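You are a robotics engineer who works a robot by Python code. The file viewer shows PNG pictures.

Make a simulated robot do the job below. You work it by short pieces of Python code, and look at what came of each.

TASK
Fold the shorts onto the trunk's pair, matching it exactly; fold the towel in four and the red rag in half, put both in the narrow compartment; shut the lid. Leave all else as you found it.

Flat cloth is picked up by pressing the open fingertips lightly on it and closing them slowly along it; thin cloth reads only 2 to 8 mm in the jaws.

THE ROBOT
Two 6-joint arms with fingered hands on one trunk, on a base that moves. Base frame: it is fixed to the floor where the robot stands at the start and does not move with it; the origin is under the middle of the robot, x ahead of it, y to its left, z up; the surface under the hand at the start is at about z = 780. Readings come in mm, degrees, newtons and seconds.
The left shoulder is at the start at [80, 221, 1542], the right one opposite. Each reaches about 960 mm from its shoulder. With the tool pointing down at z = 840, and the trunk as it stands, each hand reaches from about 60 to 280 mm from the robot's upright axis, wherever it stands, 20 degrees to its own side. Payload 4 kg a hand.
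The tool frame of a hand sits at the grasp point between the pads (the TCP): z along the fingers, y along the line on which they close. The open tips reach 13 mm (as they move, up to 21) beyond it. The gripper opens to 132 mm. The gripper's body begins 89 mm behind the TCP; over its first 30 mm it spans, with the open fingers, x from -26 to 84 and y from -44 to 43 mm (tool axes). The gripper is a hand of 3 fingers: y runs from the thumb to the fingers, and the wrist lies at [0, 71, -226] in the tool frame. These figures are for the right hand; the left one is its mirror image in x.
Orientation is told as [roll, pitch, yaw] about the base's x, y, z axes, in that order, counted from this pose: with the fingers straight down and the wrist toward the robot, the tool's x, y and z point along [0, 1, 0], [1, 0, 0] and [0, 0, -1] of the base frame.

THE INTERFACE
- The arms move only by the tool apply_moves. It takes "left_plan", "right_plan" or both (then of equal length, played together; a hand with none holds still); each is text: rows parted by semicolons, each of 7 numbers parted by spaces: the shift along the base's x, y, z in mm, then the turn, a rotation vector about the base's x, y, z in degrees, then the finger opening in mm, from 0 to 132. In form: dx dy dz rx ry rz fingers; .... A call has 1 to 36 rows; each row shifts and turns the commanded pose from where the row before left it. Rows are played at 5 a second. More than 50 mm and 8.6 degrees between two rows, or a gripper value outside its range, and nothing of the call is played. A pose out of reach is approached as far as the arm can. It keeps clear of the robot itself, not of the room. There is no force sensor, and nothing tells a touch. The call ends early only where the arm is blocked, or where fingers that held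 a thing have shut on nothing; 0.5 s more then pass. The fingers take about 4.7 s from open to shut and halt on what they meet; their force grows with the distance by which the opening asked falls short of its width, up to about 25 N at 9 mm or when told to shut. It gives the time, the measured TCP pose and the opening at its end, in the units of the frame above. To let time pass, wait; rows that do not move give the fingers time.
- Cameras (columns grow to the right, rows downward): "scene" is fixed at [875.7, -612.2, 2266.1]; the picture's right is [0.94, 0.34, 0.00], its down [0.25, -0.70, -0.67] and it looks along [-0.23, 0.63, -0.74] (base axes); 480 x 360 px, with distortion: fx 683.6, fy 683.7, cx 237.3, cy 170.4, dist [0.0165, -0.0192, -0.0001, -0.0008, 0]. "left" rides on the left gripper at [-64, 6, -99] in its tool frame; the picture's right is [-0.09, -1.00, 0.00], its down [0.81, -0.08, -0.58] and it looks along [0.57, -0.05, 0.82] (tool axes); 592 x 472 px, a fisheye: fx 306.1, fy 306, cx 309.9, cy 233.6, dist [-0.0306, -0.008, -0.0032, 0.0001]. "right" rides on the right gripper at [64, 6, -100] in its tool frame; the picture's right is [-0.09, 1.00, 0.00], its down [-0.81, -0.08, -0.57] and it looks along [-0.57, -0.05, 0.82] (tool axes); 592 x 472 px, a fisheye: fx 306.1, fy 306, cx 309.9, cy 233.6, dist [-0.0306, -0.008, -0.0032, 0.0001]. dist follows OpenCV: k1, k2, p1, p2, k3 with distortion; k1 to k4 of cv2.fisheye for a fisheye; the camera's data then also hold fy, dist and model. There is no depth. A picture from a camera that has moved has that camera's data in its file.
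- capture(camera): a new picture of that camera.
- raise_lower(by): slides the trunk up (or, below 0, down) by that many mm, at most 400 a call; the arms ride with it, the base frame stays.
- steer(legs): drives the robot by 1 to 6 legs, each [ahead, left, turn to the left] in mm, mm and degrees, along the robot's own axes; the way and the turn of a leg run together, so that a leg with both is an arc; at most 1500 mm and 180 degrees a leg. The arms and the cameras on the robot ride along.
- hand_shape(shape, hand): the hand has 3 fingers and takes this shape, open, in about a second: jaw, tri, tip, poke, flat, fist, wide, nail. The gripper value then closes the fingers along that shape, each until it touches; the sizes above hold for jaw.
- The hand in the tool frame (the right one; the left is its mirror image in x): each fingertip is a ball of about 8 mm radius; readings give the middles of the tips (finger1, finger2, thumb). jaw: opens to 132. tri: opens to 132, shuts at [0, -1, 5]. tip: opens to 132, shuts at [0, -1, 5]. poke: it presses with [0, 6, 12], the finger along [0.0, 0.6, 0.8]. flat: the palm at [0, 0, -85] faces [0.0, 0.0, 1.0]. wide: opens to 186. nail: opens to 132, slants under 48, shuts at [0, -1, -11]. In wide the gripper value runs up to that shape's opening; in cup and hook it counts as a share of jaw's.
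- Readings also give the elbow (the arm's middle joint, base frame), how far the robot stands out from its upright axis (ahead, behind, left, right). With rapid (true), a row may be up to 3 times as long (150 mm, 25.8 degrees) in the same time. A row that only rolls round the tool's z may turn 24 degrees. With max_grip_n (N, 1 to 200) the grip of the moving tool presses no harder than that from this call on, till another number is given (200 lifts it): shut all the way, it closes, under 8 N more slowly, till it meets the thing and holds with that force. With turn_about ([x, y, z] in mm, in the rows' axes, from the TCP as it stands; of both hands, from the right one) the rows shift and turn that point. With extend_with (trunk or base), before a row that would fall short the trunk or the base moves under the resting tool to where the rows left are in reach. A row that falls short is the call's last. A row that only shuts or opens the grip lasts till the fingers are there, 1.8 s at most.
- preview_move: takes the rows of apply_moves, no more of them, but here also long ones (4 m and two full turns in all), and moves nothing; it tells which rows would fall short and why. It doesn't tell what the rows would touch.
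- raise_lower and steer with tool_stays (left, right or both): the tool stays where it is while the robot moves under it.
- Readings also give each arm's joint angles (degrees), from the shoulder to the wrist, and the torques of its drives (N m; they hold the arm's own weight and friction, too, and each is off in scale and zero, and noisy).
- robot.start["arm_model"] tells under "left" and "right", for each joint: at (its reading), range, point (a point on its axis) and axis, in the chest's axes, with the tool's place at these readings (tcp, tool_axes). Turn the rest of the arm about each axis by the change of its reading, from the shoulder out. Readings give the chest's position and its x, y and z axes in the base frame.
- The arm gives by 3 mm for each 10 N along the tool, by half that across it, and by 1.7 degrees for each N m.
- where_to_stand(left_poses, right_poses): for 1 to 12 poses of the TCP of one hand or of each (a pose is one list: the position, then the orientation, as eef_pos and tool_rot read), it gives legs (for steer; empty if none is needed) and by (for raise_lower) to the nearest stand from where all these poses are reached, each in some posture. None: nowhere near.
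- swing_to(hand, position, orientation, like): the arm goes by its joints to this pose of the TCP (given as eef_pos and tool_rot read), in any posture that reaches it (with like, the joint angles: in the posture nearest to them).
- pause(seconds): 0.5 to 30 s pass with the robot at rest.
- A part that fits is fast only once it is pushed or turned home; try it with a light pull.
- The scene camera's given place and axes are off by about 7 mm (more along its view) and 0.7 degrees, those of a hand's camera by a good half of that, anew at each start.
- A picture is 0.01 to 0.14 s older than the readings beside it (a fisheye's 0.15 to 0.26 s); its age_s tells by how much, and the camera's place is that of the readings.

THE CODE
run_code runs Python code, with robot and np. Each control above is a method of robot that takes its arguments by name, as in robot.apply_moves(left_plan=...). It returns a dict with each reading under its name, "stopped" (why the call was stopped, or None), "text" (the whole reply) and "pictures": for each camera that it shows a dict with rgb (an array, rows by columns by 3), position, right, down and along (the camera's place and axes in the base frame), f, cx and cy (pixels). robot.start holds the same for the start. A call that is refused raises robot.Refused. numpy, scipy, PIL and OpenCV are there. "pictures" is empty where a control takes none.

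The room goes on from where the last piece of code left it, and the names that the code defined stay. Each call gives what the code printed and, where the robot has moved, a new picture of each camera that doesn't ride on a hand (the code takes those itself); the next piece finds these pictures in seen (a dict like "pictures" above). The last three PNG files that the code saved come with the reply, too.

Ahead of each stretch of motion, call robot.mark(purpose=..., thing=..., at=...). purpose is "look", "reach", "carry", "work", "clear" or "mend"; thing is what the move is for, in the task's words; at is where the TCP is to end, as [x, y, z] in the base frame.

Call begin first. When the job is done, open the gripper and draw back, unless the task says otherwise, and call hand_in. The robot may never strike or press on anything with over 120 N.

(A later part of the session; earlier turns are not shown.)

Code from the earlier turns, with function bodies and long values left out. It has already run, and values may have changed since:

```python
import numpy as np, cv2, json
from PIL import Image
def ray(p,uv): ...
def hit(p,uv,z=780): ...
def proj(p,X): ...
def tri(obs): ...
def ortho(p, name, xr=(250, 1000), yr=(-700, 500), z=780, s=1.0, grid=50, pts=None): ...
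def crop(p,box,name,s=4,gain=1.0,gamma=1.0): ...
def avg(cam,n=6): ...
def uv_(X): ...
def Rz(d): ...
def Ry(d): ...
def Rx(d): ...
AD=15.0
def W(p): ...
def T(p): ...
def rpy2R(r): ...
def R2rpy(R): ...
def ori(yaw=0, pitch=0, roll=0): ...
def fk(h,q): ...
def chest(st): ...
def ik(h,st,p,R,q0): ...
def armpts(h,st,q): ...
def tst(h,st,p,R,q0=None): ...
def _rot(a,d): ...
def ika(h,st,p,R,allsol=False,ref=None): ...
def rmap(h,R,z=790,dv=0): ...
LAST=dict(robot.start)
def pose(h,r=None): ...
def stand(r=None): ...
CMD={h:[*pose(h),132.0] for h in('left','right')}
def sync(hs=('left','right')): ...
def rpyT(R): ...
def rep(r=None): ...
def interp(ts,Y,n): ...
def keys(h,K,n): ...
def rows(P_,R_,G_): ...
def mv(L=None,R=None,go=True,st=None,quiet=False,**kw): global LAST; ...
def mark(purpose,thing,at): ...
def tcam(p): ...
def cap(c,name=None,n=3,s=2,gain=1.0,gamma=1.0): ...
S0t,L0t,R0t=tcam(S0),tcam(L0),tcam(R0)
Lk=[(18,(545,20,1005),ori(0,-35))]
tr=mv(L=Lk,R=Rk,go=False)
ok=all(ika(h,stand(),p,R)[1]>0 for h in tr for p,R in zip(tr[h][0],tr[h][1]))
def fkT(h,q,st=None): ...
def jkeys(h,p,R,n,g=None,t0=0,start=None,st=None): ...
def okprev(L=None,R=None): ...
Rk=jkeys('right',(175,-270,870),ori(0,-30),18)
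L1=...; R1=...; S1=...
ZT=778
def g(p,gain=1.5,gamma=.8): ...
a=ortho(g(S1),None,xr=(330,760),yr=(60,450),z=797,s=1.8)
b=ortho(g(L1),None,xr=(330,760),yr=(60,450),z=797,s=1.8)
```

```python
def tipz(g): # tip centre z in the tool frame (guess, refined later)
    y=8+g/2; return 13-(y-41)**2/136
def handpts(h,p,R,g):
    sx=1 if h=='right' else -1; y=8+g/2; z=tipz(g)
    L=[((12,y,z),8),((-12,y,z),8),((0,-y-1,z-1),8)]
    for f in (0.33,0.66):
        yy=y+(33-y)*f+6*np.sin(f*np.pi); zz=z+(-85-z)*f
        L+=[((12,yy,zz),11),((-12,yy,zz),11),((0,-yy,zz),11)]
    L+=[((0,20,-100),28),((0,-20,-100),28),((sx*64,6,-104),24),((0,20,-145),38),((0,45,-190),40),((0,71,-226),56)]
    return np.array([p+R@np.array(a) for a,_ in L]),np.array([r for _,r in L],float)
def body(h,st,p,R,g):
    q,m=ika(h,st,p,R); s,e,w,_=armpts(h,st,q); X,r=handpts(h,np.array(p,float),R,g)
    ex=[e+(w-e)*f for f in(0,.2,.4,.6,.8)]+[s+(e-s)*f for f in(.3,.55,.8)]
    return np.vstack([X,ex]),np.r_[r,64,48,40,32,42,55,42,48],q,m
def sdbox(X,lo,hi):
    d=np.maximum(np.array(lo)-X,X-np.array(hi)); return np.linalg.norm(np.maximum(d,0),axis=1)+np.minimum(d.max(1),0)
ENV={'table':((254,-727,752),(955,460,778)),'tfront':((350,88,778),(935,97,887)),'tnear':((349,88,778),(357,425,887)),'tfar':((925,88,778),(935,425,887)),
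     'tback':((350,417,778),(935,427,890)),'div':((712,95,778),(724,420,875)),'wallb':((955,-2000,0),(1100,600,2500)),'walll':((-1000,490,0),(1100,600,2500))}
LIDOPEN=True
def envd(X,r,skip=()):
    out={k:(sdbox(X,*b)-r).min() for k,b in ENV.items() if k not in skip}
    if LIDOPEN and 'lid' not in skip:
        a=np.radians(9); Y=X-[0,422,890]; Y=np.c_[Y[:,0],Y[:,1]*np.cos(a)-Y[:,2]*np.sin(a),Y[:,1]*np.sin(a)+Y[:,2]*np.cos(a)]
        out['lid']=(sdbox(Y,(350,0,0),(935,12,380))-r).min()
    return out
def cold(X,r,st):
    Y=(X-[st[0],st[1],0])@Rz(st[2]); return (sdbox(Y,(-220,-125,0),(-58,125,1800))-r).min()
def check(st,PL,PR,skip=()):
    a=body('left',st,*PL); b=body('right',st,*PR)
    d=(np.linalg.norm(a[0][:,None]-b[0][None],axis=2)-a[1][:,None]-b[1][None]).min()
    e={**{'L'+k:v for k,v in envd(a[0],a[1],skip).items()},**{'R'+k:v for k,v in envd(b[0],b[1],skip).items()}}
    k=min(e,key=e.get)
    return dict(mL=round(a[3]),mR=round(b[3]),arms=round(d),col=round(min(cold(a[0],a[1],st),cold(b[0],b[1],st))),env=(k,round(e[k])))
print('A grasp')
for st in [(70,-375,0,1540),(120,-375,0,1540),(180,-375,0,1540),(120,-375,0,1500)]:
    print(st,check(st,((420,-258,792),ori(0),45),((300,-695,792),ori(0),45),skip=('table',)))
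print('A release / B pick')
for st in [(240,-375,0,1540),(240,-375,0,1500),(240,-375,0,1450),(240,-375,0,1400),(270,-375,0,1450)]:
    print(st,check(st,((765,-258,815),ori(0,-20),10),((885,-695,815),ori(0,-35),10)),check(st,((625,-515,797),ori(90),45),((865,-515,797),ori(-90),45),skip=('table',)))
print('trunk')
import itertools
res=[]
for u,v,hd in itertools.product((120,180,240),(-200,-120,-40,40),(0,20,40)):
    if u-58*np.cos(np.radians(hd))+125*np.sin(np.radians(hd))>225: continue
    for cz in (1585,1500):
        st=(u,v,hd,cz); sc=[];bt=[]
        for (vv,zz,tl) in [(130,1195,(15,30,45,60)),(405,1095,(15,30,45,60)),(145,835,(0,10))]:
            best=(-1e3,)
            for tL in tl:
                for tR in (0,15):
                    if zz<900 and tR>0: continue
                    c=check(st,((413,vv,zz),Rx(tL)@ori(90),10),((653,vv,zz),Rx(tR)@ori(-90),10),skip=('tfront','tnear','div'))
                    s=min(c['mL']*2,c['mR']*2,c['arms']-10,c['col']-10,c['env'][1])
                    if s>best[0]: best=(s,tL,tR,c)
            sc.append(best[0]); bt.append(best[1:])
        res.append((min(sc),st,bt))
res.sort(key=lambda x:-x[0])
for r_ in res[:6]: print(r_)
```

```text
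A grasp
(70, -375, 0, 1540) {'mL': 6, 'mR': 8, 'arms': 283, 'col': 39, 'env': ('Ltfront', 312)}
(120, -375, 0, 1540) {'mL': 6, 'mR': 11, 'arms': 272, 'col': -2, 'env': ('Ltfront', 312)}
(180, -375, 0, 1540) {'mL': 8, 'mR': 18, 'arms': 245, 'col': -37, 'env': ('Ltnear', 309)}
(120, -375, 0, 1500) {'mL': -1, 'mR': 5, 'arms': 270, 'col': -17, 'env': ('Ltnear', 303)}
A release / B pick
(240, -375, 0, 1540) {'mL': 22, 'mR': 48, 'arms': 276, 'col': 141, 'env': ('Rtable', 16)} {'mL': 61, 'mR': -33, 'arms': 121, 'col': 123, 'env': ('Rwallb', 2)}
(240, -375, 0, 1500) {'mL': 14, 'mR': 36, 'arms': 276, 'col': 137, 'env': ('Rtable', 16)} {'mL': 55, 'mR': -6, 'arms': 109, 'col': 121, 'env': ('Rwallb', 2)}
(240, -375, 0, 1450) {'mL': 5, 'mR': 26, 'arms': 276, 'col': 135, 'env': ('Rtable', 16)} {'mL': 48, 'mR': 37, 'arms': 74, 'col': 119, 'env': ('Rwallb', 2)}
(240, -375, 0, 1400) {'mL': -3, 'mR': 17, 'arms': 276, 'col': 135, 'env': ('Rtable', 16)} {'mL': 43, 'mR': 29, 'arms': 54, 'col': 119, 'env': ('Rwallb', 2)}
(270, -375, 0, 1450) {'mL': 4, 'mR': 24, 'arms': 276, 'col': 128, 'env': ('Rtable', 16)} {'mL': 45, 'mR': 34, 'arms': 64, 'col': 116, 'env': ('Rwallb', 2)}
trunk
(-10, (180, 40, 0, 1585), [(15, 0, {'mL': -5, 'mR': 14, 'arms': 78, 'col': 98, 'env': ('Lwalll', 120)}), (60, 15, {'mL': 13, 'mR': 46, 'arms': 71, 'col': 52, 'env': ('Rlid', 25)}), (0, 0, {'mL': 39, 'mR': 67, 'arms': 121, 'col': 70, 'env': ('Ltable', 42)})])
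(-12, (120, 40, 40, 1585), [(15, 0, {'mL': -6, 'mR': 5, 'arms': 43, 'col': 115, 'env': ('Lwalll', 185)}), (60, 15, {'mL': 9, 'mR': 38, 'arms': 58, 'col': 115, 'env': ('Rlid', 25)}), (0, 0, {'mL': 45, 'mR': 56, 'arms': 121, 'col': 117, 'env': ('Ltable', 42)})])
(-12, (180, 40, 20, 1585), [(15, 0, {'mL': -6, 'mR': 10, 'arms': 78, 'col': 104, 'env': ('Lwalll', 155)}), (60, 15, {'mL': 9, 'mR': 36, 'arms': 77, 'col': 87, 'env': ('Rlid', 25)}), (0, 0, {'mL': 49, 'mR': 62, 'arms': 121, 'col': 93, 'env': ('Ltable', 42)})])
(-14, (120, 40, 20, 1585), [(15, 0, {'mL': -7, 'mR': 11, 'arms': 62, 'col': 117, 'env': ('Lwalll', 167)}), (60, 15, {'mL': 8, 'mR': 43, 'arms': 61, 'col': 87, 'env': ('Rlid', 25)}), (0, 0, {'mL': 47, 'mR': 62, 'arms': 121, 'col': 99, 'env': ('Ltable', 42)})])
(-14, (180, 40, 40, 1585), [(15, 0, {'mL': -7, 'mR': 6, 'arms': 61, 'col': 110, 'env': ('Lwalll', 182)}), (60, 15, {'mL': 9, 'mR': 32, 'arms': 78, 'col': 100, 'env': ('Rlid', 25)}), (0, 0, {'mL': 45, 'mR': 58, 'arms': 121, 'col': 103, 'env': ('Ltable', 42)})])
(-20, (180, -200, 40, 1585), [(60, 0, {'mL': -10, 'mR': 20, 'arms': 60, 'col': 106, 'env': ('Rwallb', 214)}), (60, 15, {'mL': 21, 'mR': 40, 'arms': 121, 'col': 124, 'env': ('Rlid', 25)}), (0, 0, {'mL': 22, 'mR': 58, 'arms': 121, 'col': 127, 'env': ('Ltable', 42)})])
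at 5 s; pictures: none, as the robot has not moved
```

```python
def drive(u,v,hd=0,**kw):
    global LAST
    st=stand(); d=Rz(st[2]).T@np.array([u-st[0],v-st[1],0]); th=hd-st[2]
    if abs(th)>0.01: d=Rz(-th/2)@d*(np.radians(th/2)/np.sin(np.radians(th/2)))
    r=robot.steer(legs=[[float(d[0]),float(d[1]),float(th)]],**kw); LAST=r
    s2=stand()
    for h in CMD:
        if kw.get('tool_stays') in (h,'both'): continue
        Rr=Rz(s2[2]-st[2]); CMD[h][0]=Rr@(CMD[h][0]-[st[0],st[1],0])+[s2[0],s2[1],0]; CMD[h][1]=Rr@CMD[h][1]
    rep(); 
    if r['stopped']: print(r['text'][:600])
    return r
def stand(r=None):
    r=r or LAST; x,y,hd=r['robot x, y, heading']; p=T([x,y,0])
    return (round(float(p[0]),1),round(float(p[1]),1),round(hd-AD,1),r['chest position'][2])
mark('reach','shorts',(307,-592,870))
drive(70,-375,0)
L2=cap('left','l.png',gain=1.1); R2=cap('right','r.png',gain=1.0); S2=cap('scene',n=8)
ortho(g(S2),'o1.png',xr=(330,950),yr=(40,470),z=800,s=1.8)
```

```text
t 8.0 stopped None stand (67.2, -377.7, 0.0, 1541.7)
  left [ 588.5 -214.7 1006. ] [ -0.  -34.9  15. ] dev [0.8 1.5 1. ] grip 132.0 tipz [1036.  1035.7  952. ] q [ -12.    0.  107.    2. -112.   28.] tq [-3.3 10.5  3.2 -0.2  0.1  0. ]
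  right [ 306.2 -591.2  871.8] [ -0.1 -30.1  15. ] dev [0.2 1.4 1.8] grip 131.3 tipz [896.2 897.1 823.2] q [  5. -40. 114.  -3. -84. -19.] tq [ 0.6 -0.9  6.3 -0.1  0.5  0.3]
at 8 s; pictures: scene, l.png, r.png, o1.png
```

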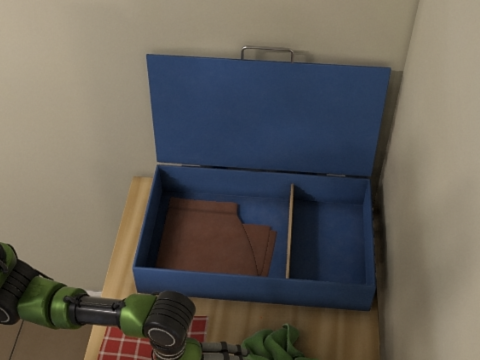

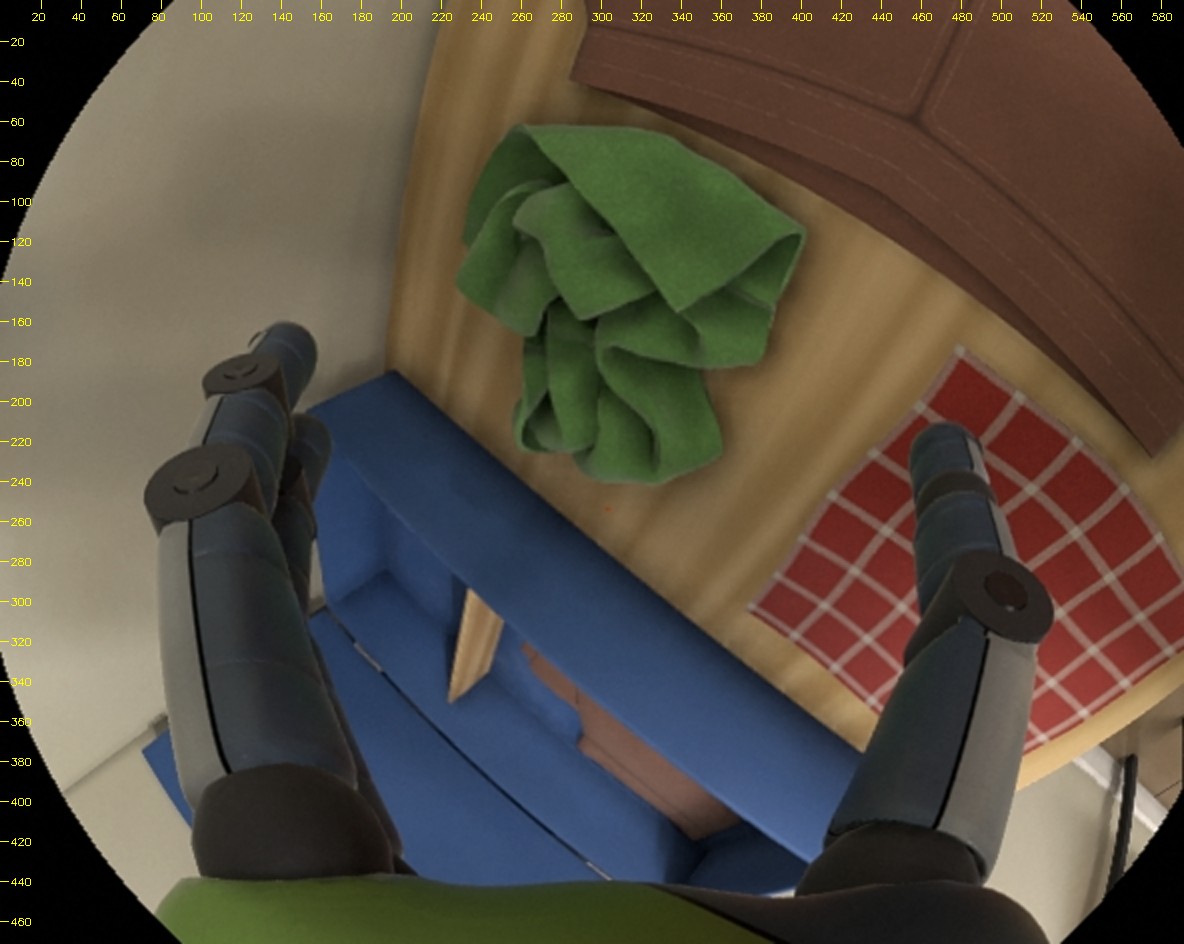

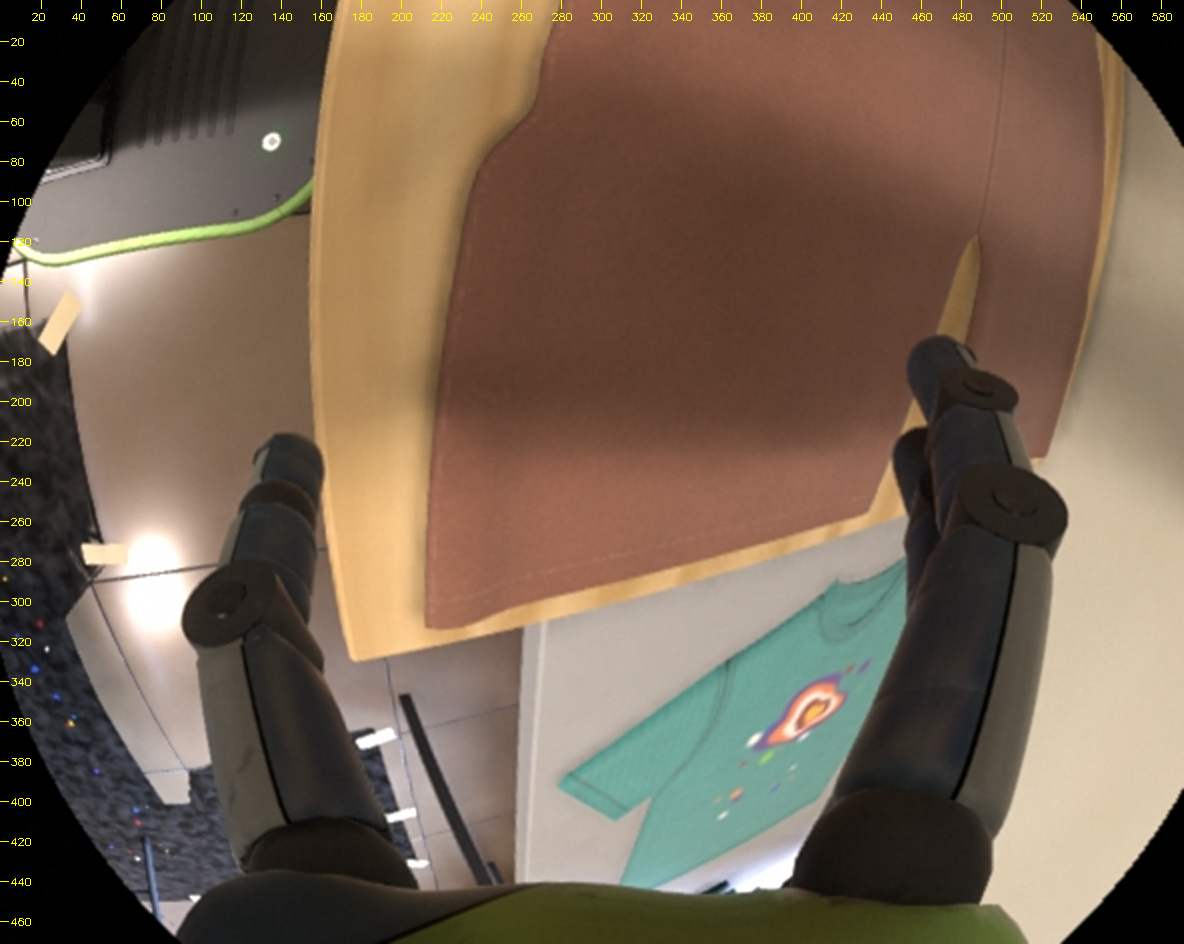

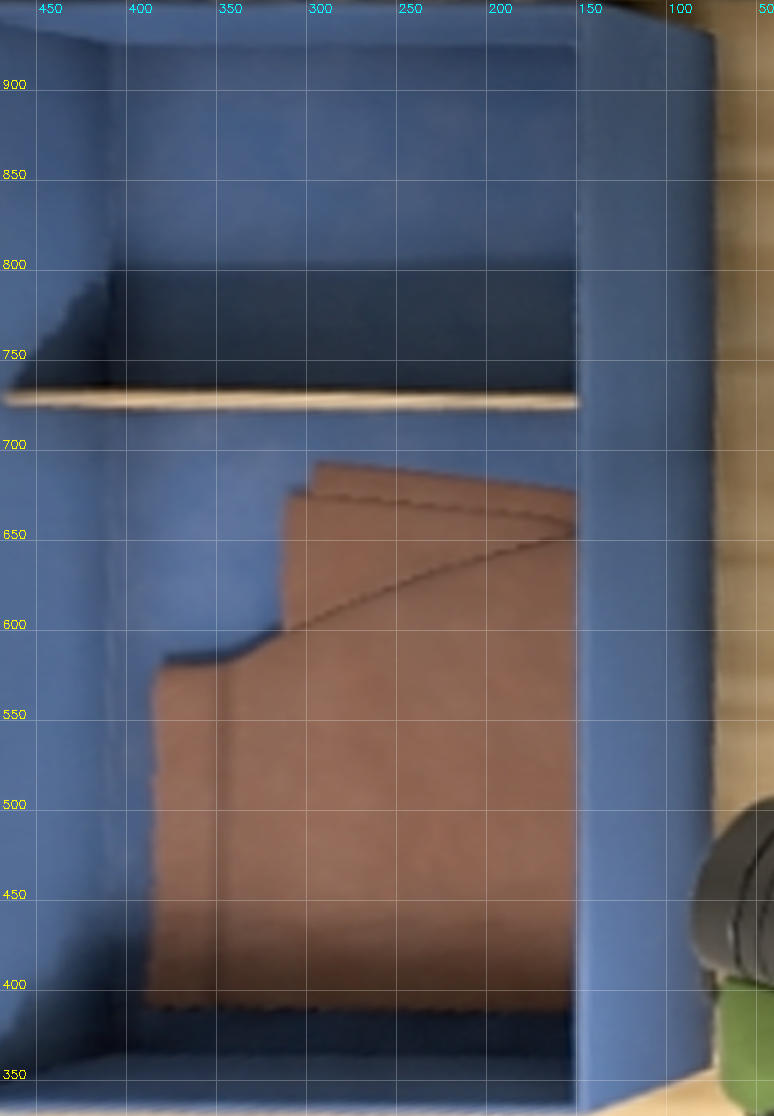

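```python
a=ortho(R2,None,xr=(230,980),yr=(-780,-420),z=783,s=1.2); b=ortho(g(L2,1.3,.9),None,xr=(230,980),yr=(-380,130),z=783,s=1.2)
Image.fromarray(np.hstack([b,a])).save('o1.png')
print('dot',tri([(L0t,(501,154.5)),(L1,(332,127.7)),(L2,(303.7,253.3))]))
print('trunk far bottom',tri([(L0t,(287,175.5)),(L1,(199,121)),(L2,(196,184))]))
print('trunk far top',tri([(L0t,(234.5,209)),(L1,(147.5,137))]))
print('rag c',tri([(L1,(439,155)),(L2,(373.5,303))]),tri([(L1,(439,155)),(L2,(373.5,303)),(R0t,(245,27))]))
print('rag c2',tri([(L2,(479.5,172)),(R0t,(322.5,229)),(R1,(507,63))]))
print('table corner',tri([(R2,(176,329.5)),(R1,(346,401))]))
print('hem corner',tri([(R2,(212.5,313)),(R1,(363,391)),(R0t,(298,409))]))
print('waist near',tri([(L2,(575,228)),(R0t,(246,273)),(R1,(465,80))]))
print('waist far',tri([(L2,(285,39)),(R0t,(521,191)),(R1,(556,89))]))
print('seam T',tri([(L2,(458,60)),(R0t,(396,265)),(R1,(523,119))]))
print('crotch',tri([(R2,(488,117)),(R0t,(414,348))]))
print('model waist near',tri([(L2,(348,419)),(S2,(170,197))]),'waist far',tri([(L1,(344,350)),(L2,(289,372)),(S2,(237,203))]))
print('hem B',tri([(L1,(303.5,295)),(S2,(269.5,226))]),'hem A',tri([(L1,(296.5,283)),(S2,(276.5,231.5))]))
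crop(L2,(200,0,592,260),'c1.png',s=3.5,gain=1.5)
```

```text
dot (array([668.3,  49.7, 775.6]), [1.2, 0.2, 1.1])
trunk far bottom (array([936.1,  90. , 775.6]), [0.8, 0.2, 0.7])
trunk far top (array([939. ,  92.6, 880.5]), [0.3, 0.3])
rag c (array([537.4,  42.3, 773.5]), [0.1, 0.1]) (array([536.7,  39.6, 776.8]), [1.7, 1.0, 1.6])
rag c2 (array([ 529.1, -208.6,  780.9]), [2.6, 2.1, 1.7])
table corner (array([ 252.7, -728.8,  777.2]), [0.4, 0.4])
hem corner (array([ 286.8, -717.6,  781. ]), [2.3, 1.5, 1.9])
waist near (array([ 409.5, -234.8,  786.4]), [3.0, 1.9, 2.0])
waist far (array([ 797.6, -238.1,  786.9]), [2.6, 0.5, 2.3])
seam T (array([ 602.6, -295.5,  783.9]), [1.3, 1.1, 0.8])
crotch (array([ 603.1, -526.1,  782. ]), [0.2, 0.2])
model waist near (array([390.1, 392.8, 793.3]), [0.1, 0.1]) waist far (array([576.5, 391.2, 792.8]), [4.5, 2.4, 3.5])
hem B (array([672.6, 320.6, 790.1]), [2.6, 2.6]) hem A (array([692.4, 309.2, 783.9]), [3.2, 3.2])
at 8 s; pictures: o1.png, c1.png
```

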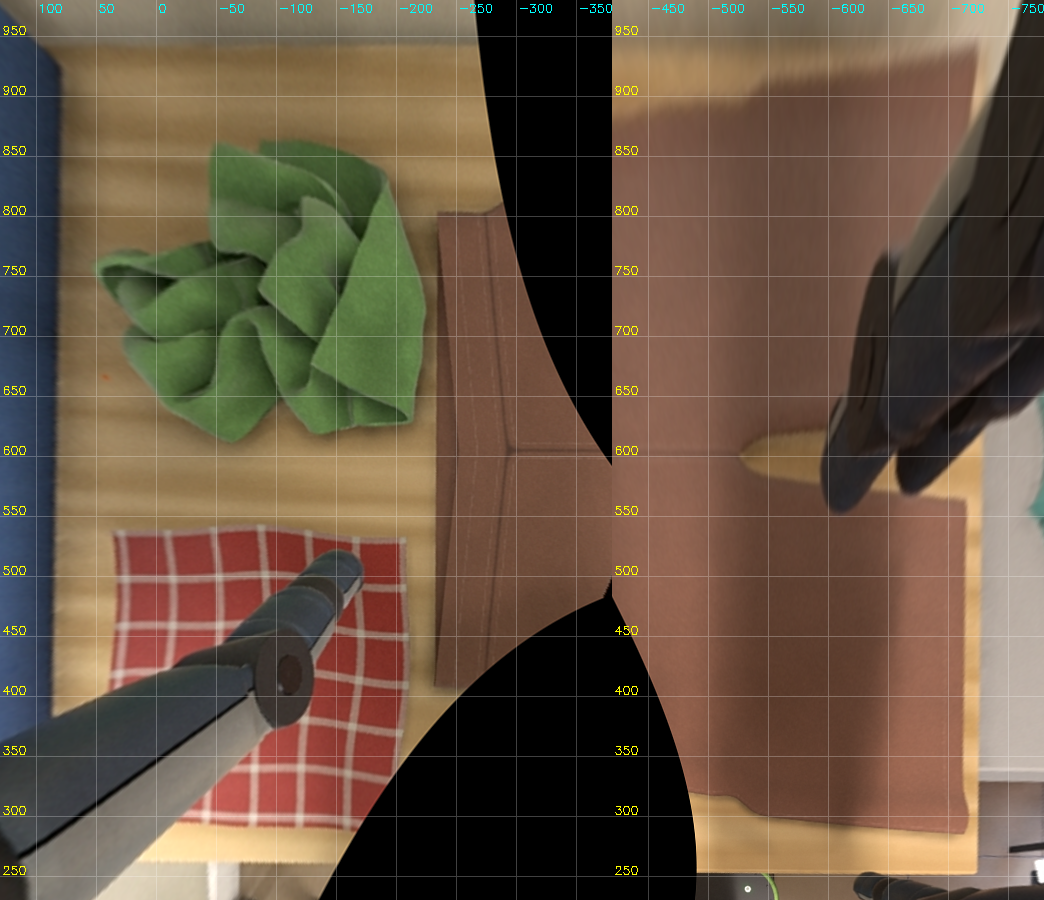

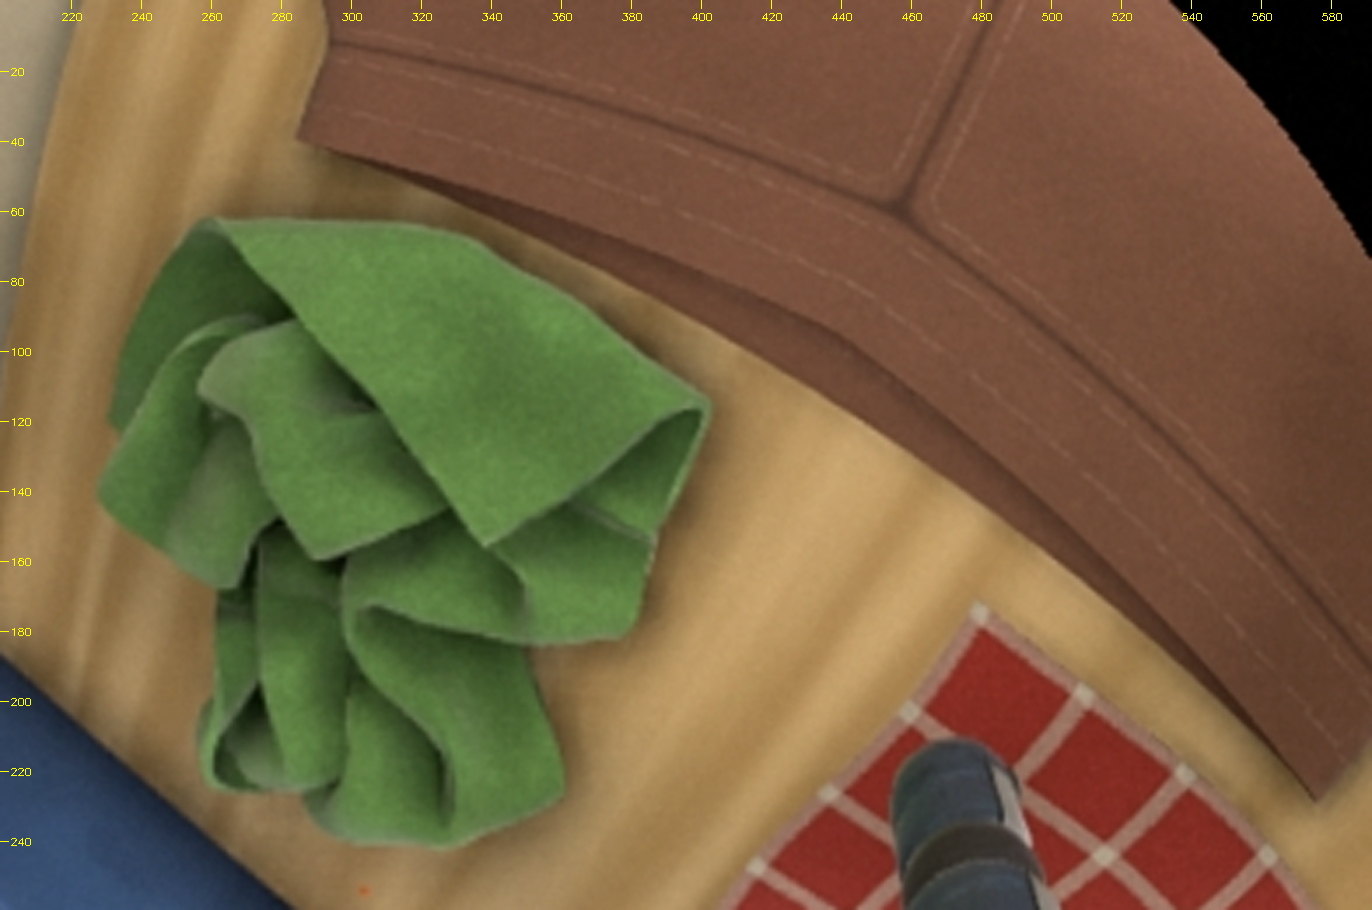

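```python
ZT=777
ENV['table']=((254,-728,752),(955,460,ZT))
def vet(L=None,R=None,st=None,skip=(),pr=True):
    st=st or stand(); Ks={h:K for h,K in(('left',L),('right',R)) if K}; n=max(K[-1][0] for K in Ks.values())
    tr={h:keys(h,Ks.get(h) or [(n,None)],n) for h in('left','right')}
    cs=[check(st,*[(tr[h][0][i],tr[h][1][i],tr[h][2][i]) for h in('left','right')],skip=skip) for i in range(n+1)]
    o={k:min((c[k],i) for i,c in enumerate(cs)) for k in('mL','mR','arms','col')}; o['env']=min((c['env'][1],c['env'][0],i) for i,c in enumerate(cs))
    o['step']=np.max([rows(*tr[h])[1] for h in tr],0).tolist()
    if pr: print(o)
    return o
def go(L=None,R=None,m=None,clr=5,skip=(),**kw):
    o=vet(L,R,skip=skip)
    if o['env'][0]<clr or o['arms'][0]<0 or not okprev(L,R): print('NOT RUN'); return None
    if m: mark(*m)
    return mv(L,R,quiet=True,**kw)
Lk=[(8,(510,-240,915),ori(7,-27),90),(17,(427,-262,830),ori(0,-4),45)]
Rk=[(8,(306,-645,855),ori(7,-17),90),(17,(307,-690,830),ori(0,-4),45)]
if go(Lk,Rk,('reach','shorts',(307,-690,830))):
    print(LAST['left_fingertips'],LAST['right_fingertips'])
    L3=cap('left','l.png',gain=1.1); R3=cap('right','r.png')
```

```text
{'mL': (2, 16), 'mR': (5, 16), 'arms': (275, 16), 'col': (-12, 8), 'env': (32, 'Ltable', 17), 'step': [20.1, 3.6]}
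right hand would fall short: row 7, 8, 9, 10, 11, 12, 13, 14, 15, 16 (row 7: the arm would meet the robot's body; short by 8.0 mm and 2.0 degrees; another posture of the arm reaches the last pose; with extend_with the robot looks for a place from which the rows are in reach)
left fingertips at the last pose, as now bent (base frame): [[557.0, -135.0, 831.0], [551.0, -112.0, 831.0], [410.0, -162.0, 822.0]]
right fingertips at the last pose, as now bent (base frame): [[544.0, -557.0, 832.0], [550.0, -580.0, 832.0], [402.0, -607.0, 822.0]]
NOT RUN
at 8 s; pictures: scene
```

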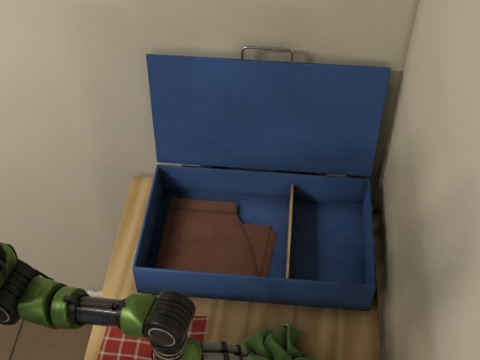

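```python
Rk=[(9,(325,-622,848),ori(6,-12),85),(17,(309,-690,826),ori(0,-3),45)]
Lk=[(8,(510,-240,910),ori(7,-27),90),(17,(427,-262,826),ori(0,-4),45)]
if go(Lk,Rk,('reach','shorts',(309,-690,826))):
    print(LAST['left_fingertips'],LAST['right_fingertips'])
    L3=cap('left','l.png',gain=1.1); R3=cap('right','r.png')
```

```text
{'mL': (3, 16), 'mR': (5, 13), 'arms': (251, 10), 'col': (15, 12), 'env': (28, 'Ltable', 17), 'step': [20.7, 3.6]}
t 12.6 stopped None stand (67.4, -378.1, 0.0, 1541.7)
  left [ 428.8 -263.6  827.2] [ 0.1 -4.1 -0.1] dev [ 1.8 -1.6  1.2] grip 45.5 tipz [817.  816.5 813.3] q [ -18.   -2.   80.   11. -112.   19.] tq [-2.   8.2  3.1  0.  -0.6  0.1]
  right [ 309.2 -690.7  827.8] [-0.1 -3.1  0.1] dev [ 0.2 -0.7  1.8] grip 46.2 tipz [816.4 816.4 814.8] q [  23.  -19.   96.  -15. -110.  -24.] tq [-0.1  4.3  6.6 -0.2 -0.   0.3]
[[-12.1, 29.9, 4.3], [11.9, 29.1, 4.8], [-0.7, -30.6, 3.7]] [[11.7, 30.1, 5.0], [-12.2, 29.9, 5.0], [-0.2, -32.4, 3.3]]
at 13 s; pictures: scene, l.png, r.png
```

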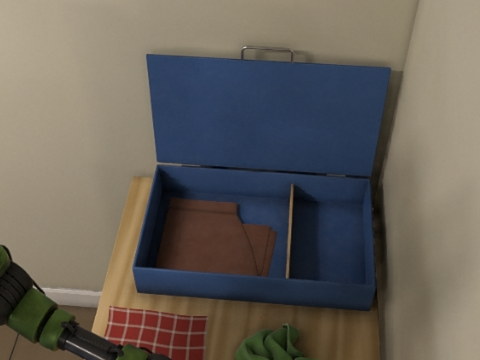

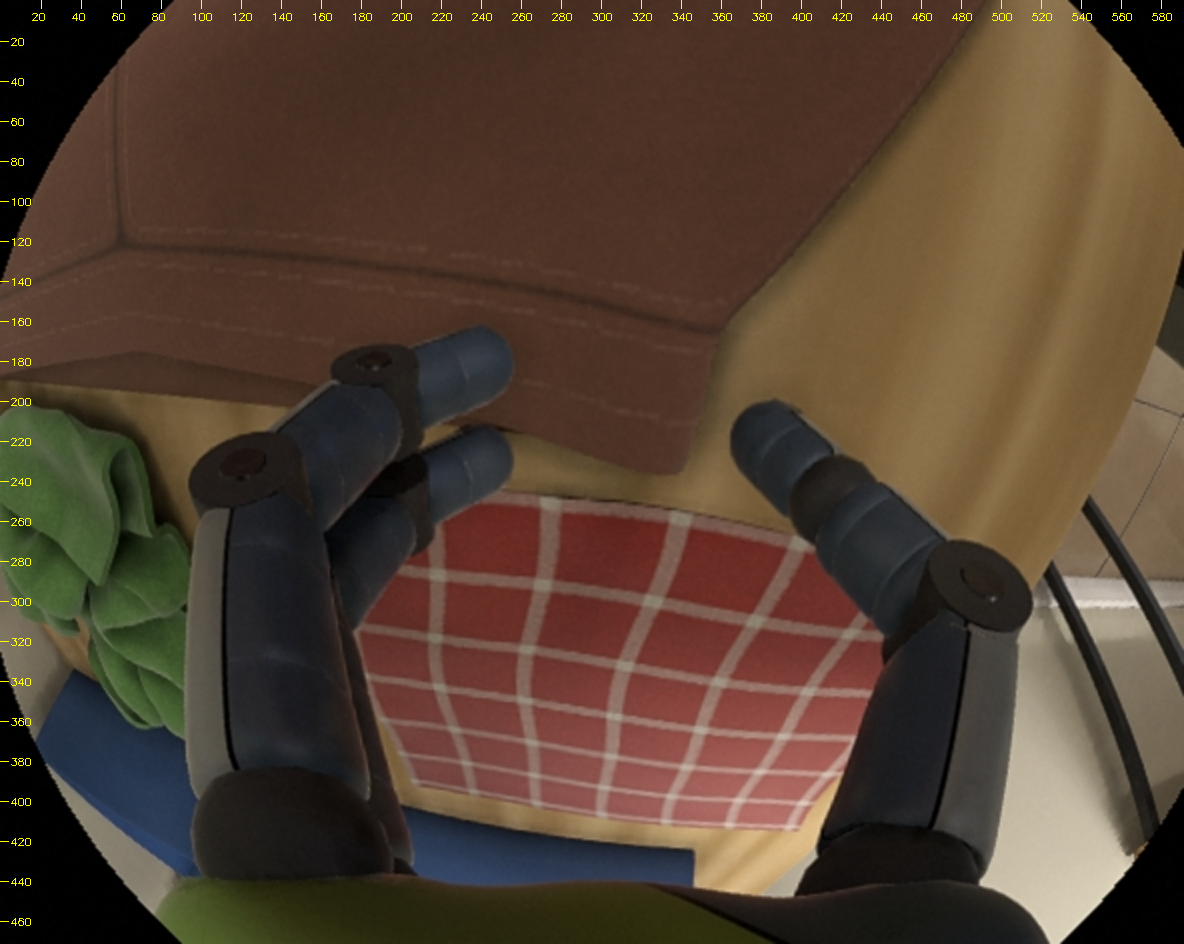

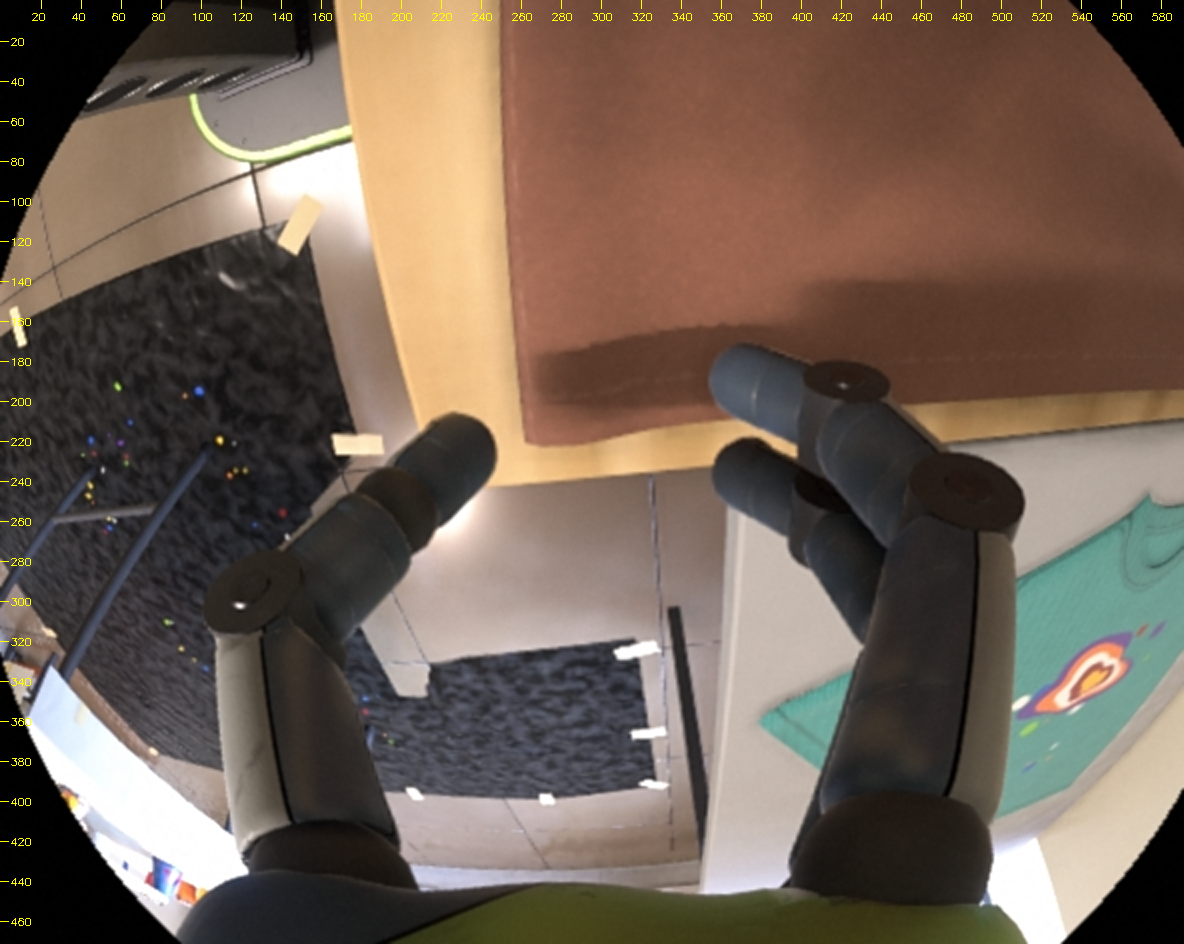

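```python
def tips(h,r=None):
    r=r or LAST; p,R=pose(h,r); return np.array(r[h+'_fingertips'])@R.T+p
print(proj(L3,tips('left')).round(1),proj(R3,tips('right')).round(1))
def totool(h,pic,uv,x):
    p,R=pose(h); o=R.T@(pic['position']-p); d=ray(pic,uv)@R; t=(x-o[0])/d[:,0]; return (o+d*t[:,None]).round(1)
print('L knuckles',totool('left',L3,[(121,231),(186,180),(140,405)],-22),totool('left',L3,[(490,290)],-10))
print('R knuckles',totool('right',R3,[(483,243),(422,190)],22),totool('right',R3,[(122,297)],10))
print('L tips',totool('left',L3,[(236,182)],-12),totool('left',L3,[(239,229)],12),totool('left',L3,[(384,219)],0))
print('R tips',totool('right',R3,[(374,190)],12),totool('right',R3,[(373,236)],-12),totool('right',R3,[(228,225)],0))
a=ortho(g(L3,1.3,.9),None,xr=(330,560),yr=(-360,-160),z=783,s=3,grid=20,pts=tips('left')); b=ortho(R3,None,xr=(230,460),yr=(-760,-560),z=783,s=3,grid=20,pts=tips('right'))
Image.fromarray(np.hstack([a,b])).save('o1.png')
print('waist near',tri([(L2,(575,228)),(L3,(341,235))]),'seam T',tri([(L2,(458,60)),(L3,(60,121))]))
print('hem corner',tri([(R2,(212.5,313)),(R3,(262,220))]))
```

```text
[[234.5 184.4]
 [238.8 235.2]
 [385.2 222.7]] [[385.6 184.7]
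 [383.  234.6]
 [233.7 224.9]]
L knuckles [[-22.   50.3 -43.6]
 [-22.   42.1 -13.7]
 [-22.   27.  -85.2]] [[-10.  -53.5 -43.7]]
R knuckles [[ 22.   43.5 -48.5]
 [ 22.   36.  -20.2]] [[ 10.  -57.  -47.7]]
L tips [[-12.   29.8   6.7]] [[12.  29.9  9.5]] [[  0.  -31.1   7.7]]
R tips [[12.  24.6  0.6]] [[-12.   25.3   4.3]] [[  0.  -34.9   3.3]]
waist near (array([ 411.7, -232.4,  787.8]), [0.0, 0.0]) seam T (array([ 603.9, -294.7,  781.6]), [0.0, 0.0])
hem corner (array([ 283.7, -710.2,  787.4]), [1.7, 1.7])
at 13 s; pictures: o1.png
```

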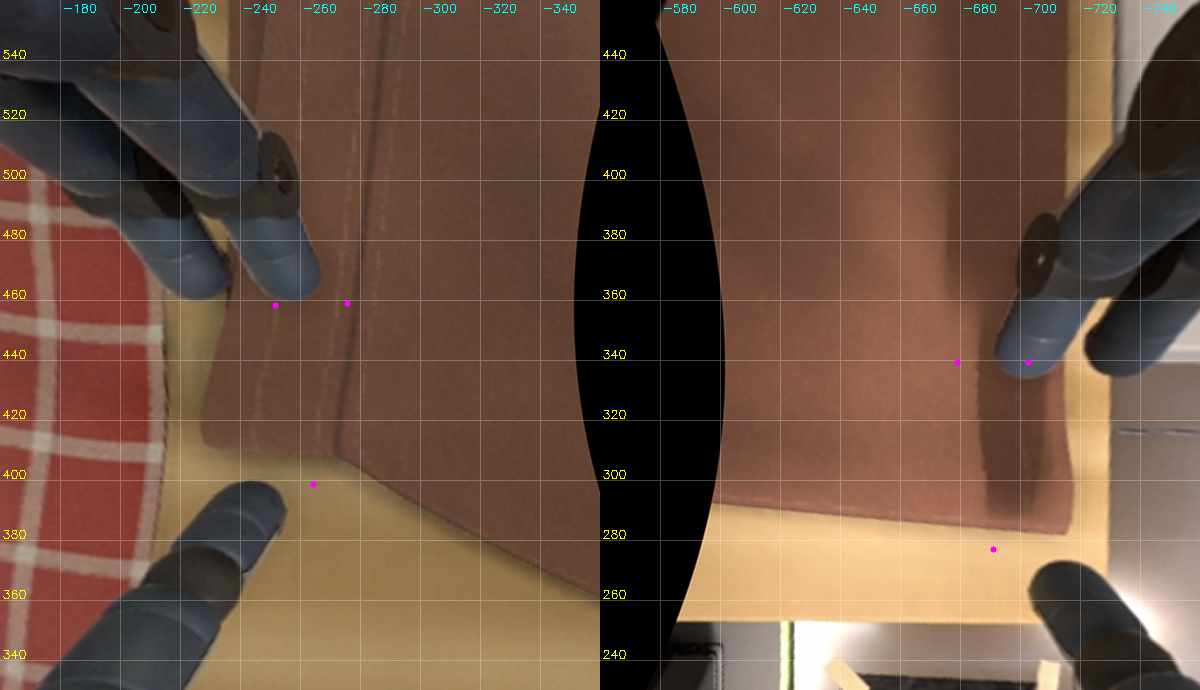

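```python
def handpts(h,p,R,g):
    sx=1 if h=='right' else -1; y=7.5+g/2; f=np.clip(g/132,0,1.4)
    k1=(np.interp(g,[0,45,132],[33,50,64]),np.interp(g,[0,45,132],[-38,-44,-55])); k2=(np.interp(g,[0,45,132],[22,41,72]),-15)
    L=[((12,y,5),8),((-12,y,5),8),((0,-y-1,4),8)]
    for (yy,zz),r in ((k1,11),(k2,9),(((k1[0]+28)/2,(k1[1]-85)/2),11)):
        L+=[((12,yy,zz),r),((-12,yy,zz),r),((0,-yy-3,zz),r)]
    L+=[((0,20,-100),28),((0,-20,-100),28),((sx*64,6,-104),22),((0,20,-145),38),((0,45,-190),40),((0,71,-226),56)]
    return np.array([p+R@np.array(a) for a,_ in L]),np.array([r for _,r in L],float)
Lk=[(6,(426,-259,788.5))]; Rk=[(6,(308,-689,788))]
if go(Lk,Rk,('reach','shorts',(308,-689,788)),skip=('table',)):
    print(LAST['left_fingertips'],LAST['right_fingertips'])
    L4=cap('left','l.png',gain=1.4); R4=cap('right','r.png')
```

```text
{'mL': (3, 0), 'mR': (5, 0), 'arms': (278, 0), 'col': (24, 0), 'env': (312, 'Ltfront', 6), 'step': [9.2, 0.0]}
t 14.3 stopped None stand (67.4, -378.1, 0.0, 1542.1)
  left [ 427.8 -260.5  795.3] [ 0.  -3.4 -0.1] dev [ 1.8 -1.5  6.8] grip 46.5 tipz [784.3 784.3 782. ] q [ -17.    0.   72.   11. -107.   17.] tq [-1.4  5.6  0.4 -0.7  1.   0.1]
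  right [ 307.3 -689.2  794.9] [-0.1 -2.6  0.1] dev [-0.7 -0.2  6.9] grip 46.5 tipz [783.2 783.3 782.8] q [  23.  -17.   88.  -14. -105.  -22.] tq [ 0.1  3.5  2.4 -0.   1.5  0.4]
[[-12.3, 32.0, 4.9], [11.7, 30.7, 4.8], [0.3, -31.2, 3.5]] [[11.8, 31.3, 5.1], [-12.7, 30.7, 5.0], [0.1, -30.6, 2.7]]
at 14 s; pictures: scene, l.png, r.png
```

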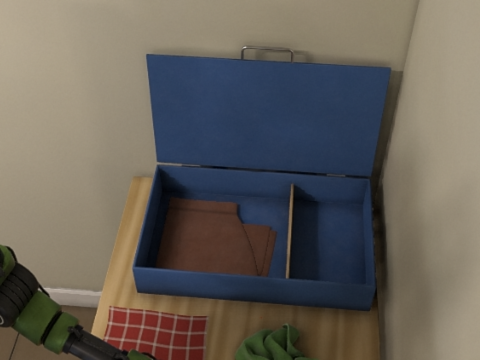

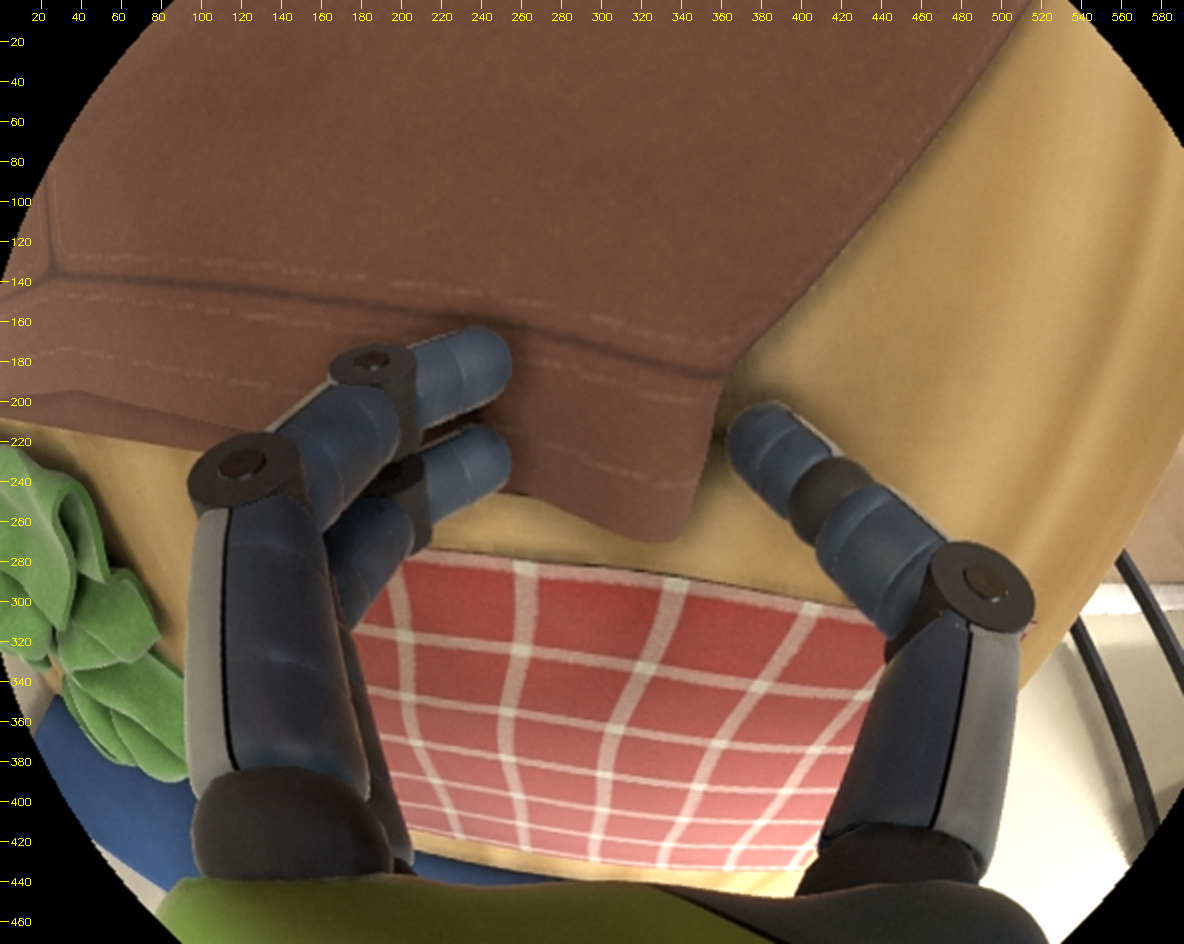

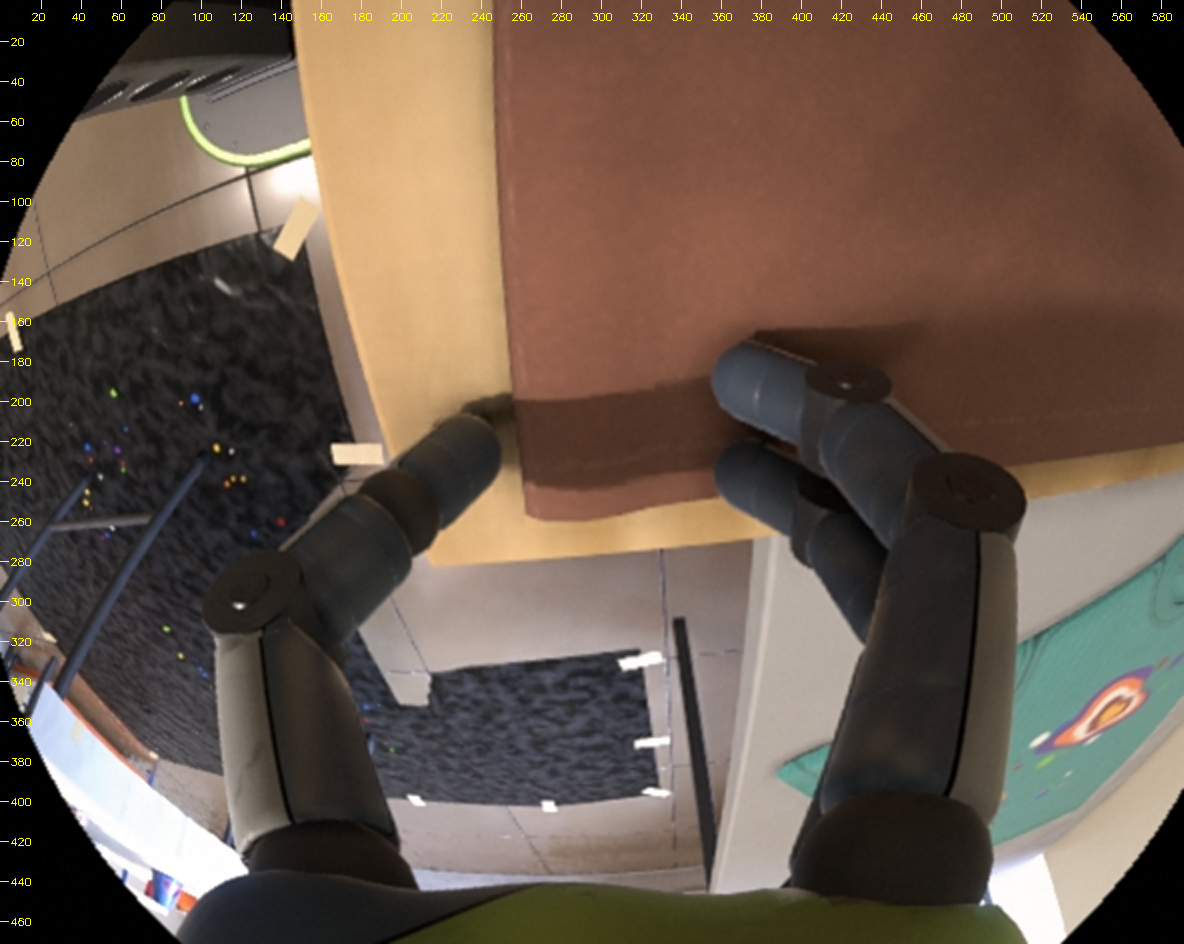

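```python
ZT=781; ENV['table']=((254,-728,752),(955,460,ZT))
Lk=[(2,(428,-259,791),None,38),(12,(444,-259,791),None,0),(15,None)]; Rk=[(2,(310,-689,790.5),None,38),(12,(326,-689,790.5),None,0),(15,None)]
if go(Lk,Rk,('reach','shorts',(326,-689,791)),skip=('table',)):
    print(LAST['left_fingertips'],LAST['right_fingertips'])
    L5=cap('left','l.png',gain=1.4); R5=cap('right','r.png')
```

```text
{'mL': (9, 2), 'mR': (10, 2), 'arms': (280, 0), 'col': (37, 0), 'env': (312, 'Ltfront', 0), 'step': [2.1, 0.0]}
t 18.0 stopped None stand (67.4, -378.1, 0.0, 1541.8)
  left [ 444.7 -260.8  794. ] [ 0.1 -4.  -0.2] dev [ 0.7 -1.8  3. ] grip 13.5 tipz [784.  783.6 785.6] q [ -17.    2.   69.   10. -106.   16.] tq [-1.8  9.4  2.  -0.5  0.1  0.2]
  right [ 325.3 -689.   793.4] [-0.1 -3.1 -0.3] dev [-0.7  0.   2.9] grip 9.2 tipz [783.2 783.  783.7] q [  21.  -15.   86.  -13. -106.  -20.] tq [ 0.4  6.3  5.  -0.2  0.5  0.4]
[[-12.0, 10.1, 2.7], [12.4, 9.3, 3.1], [0.1, -7.6, -0.1]] [[11.8, 7.3, 2.6], [-12.3, 8.3, 2.9], [0.0, -8.3, 1.3]]
at 18 s; pictures: scene, l.png, r.png
```

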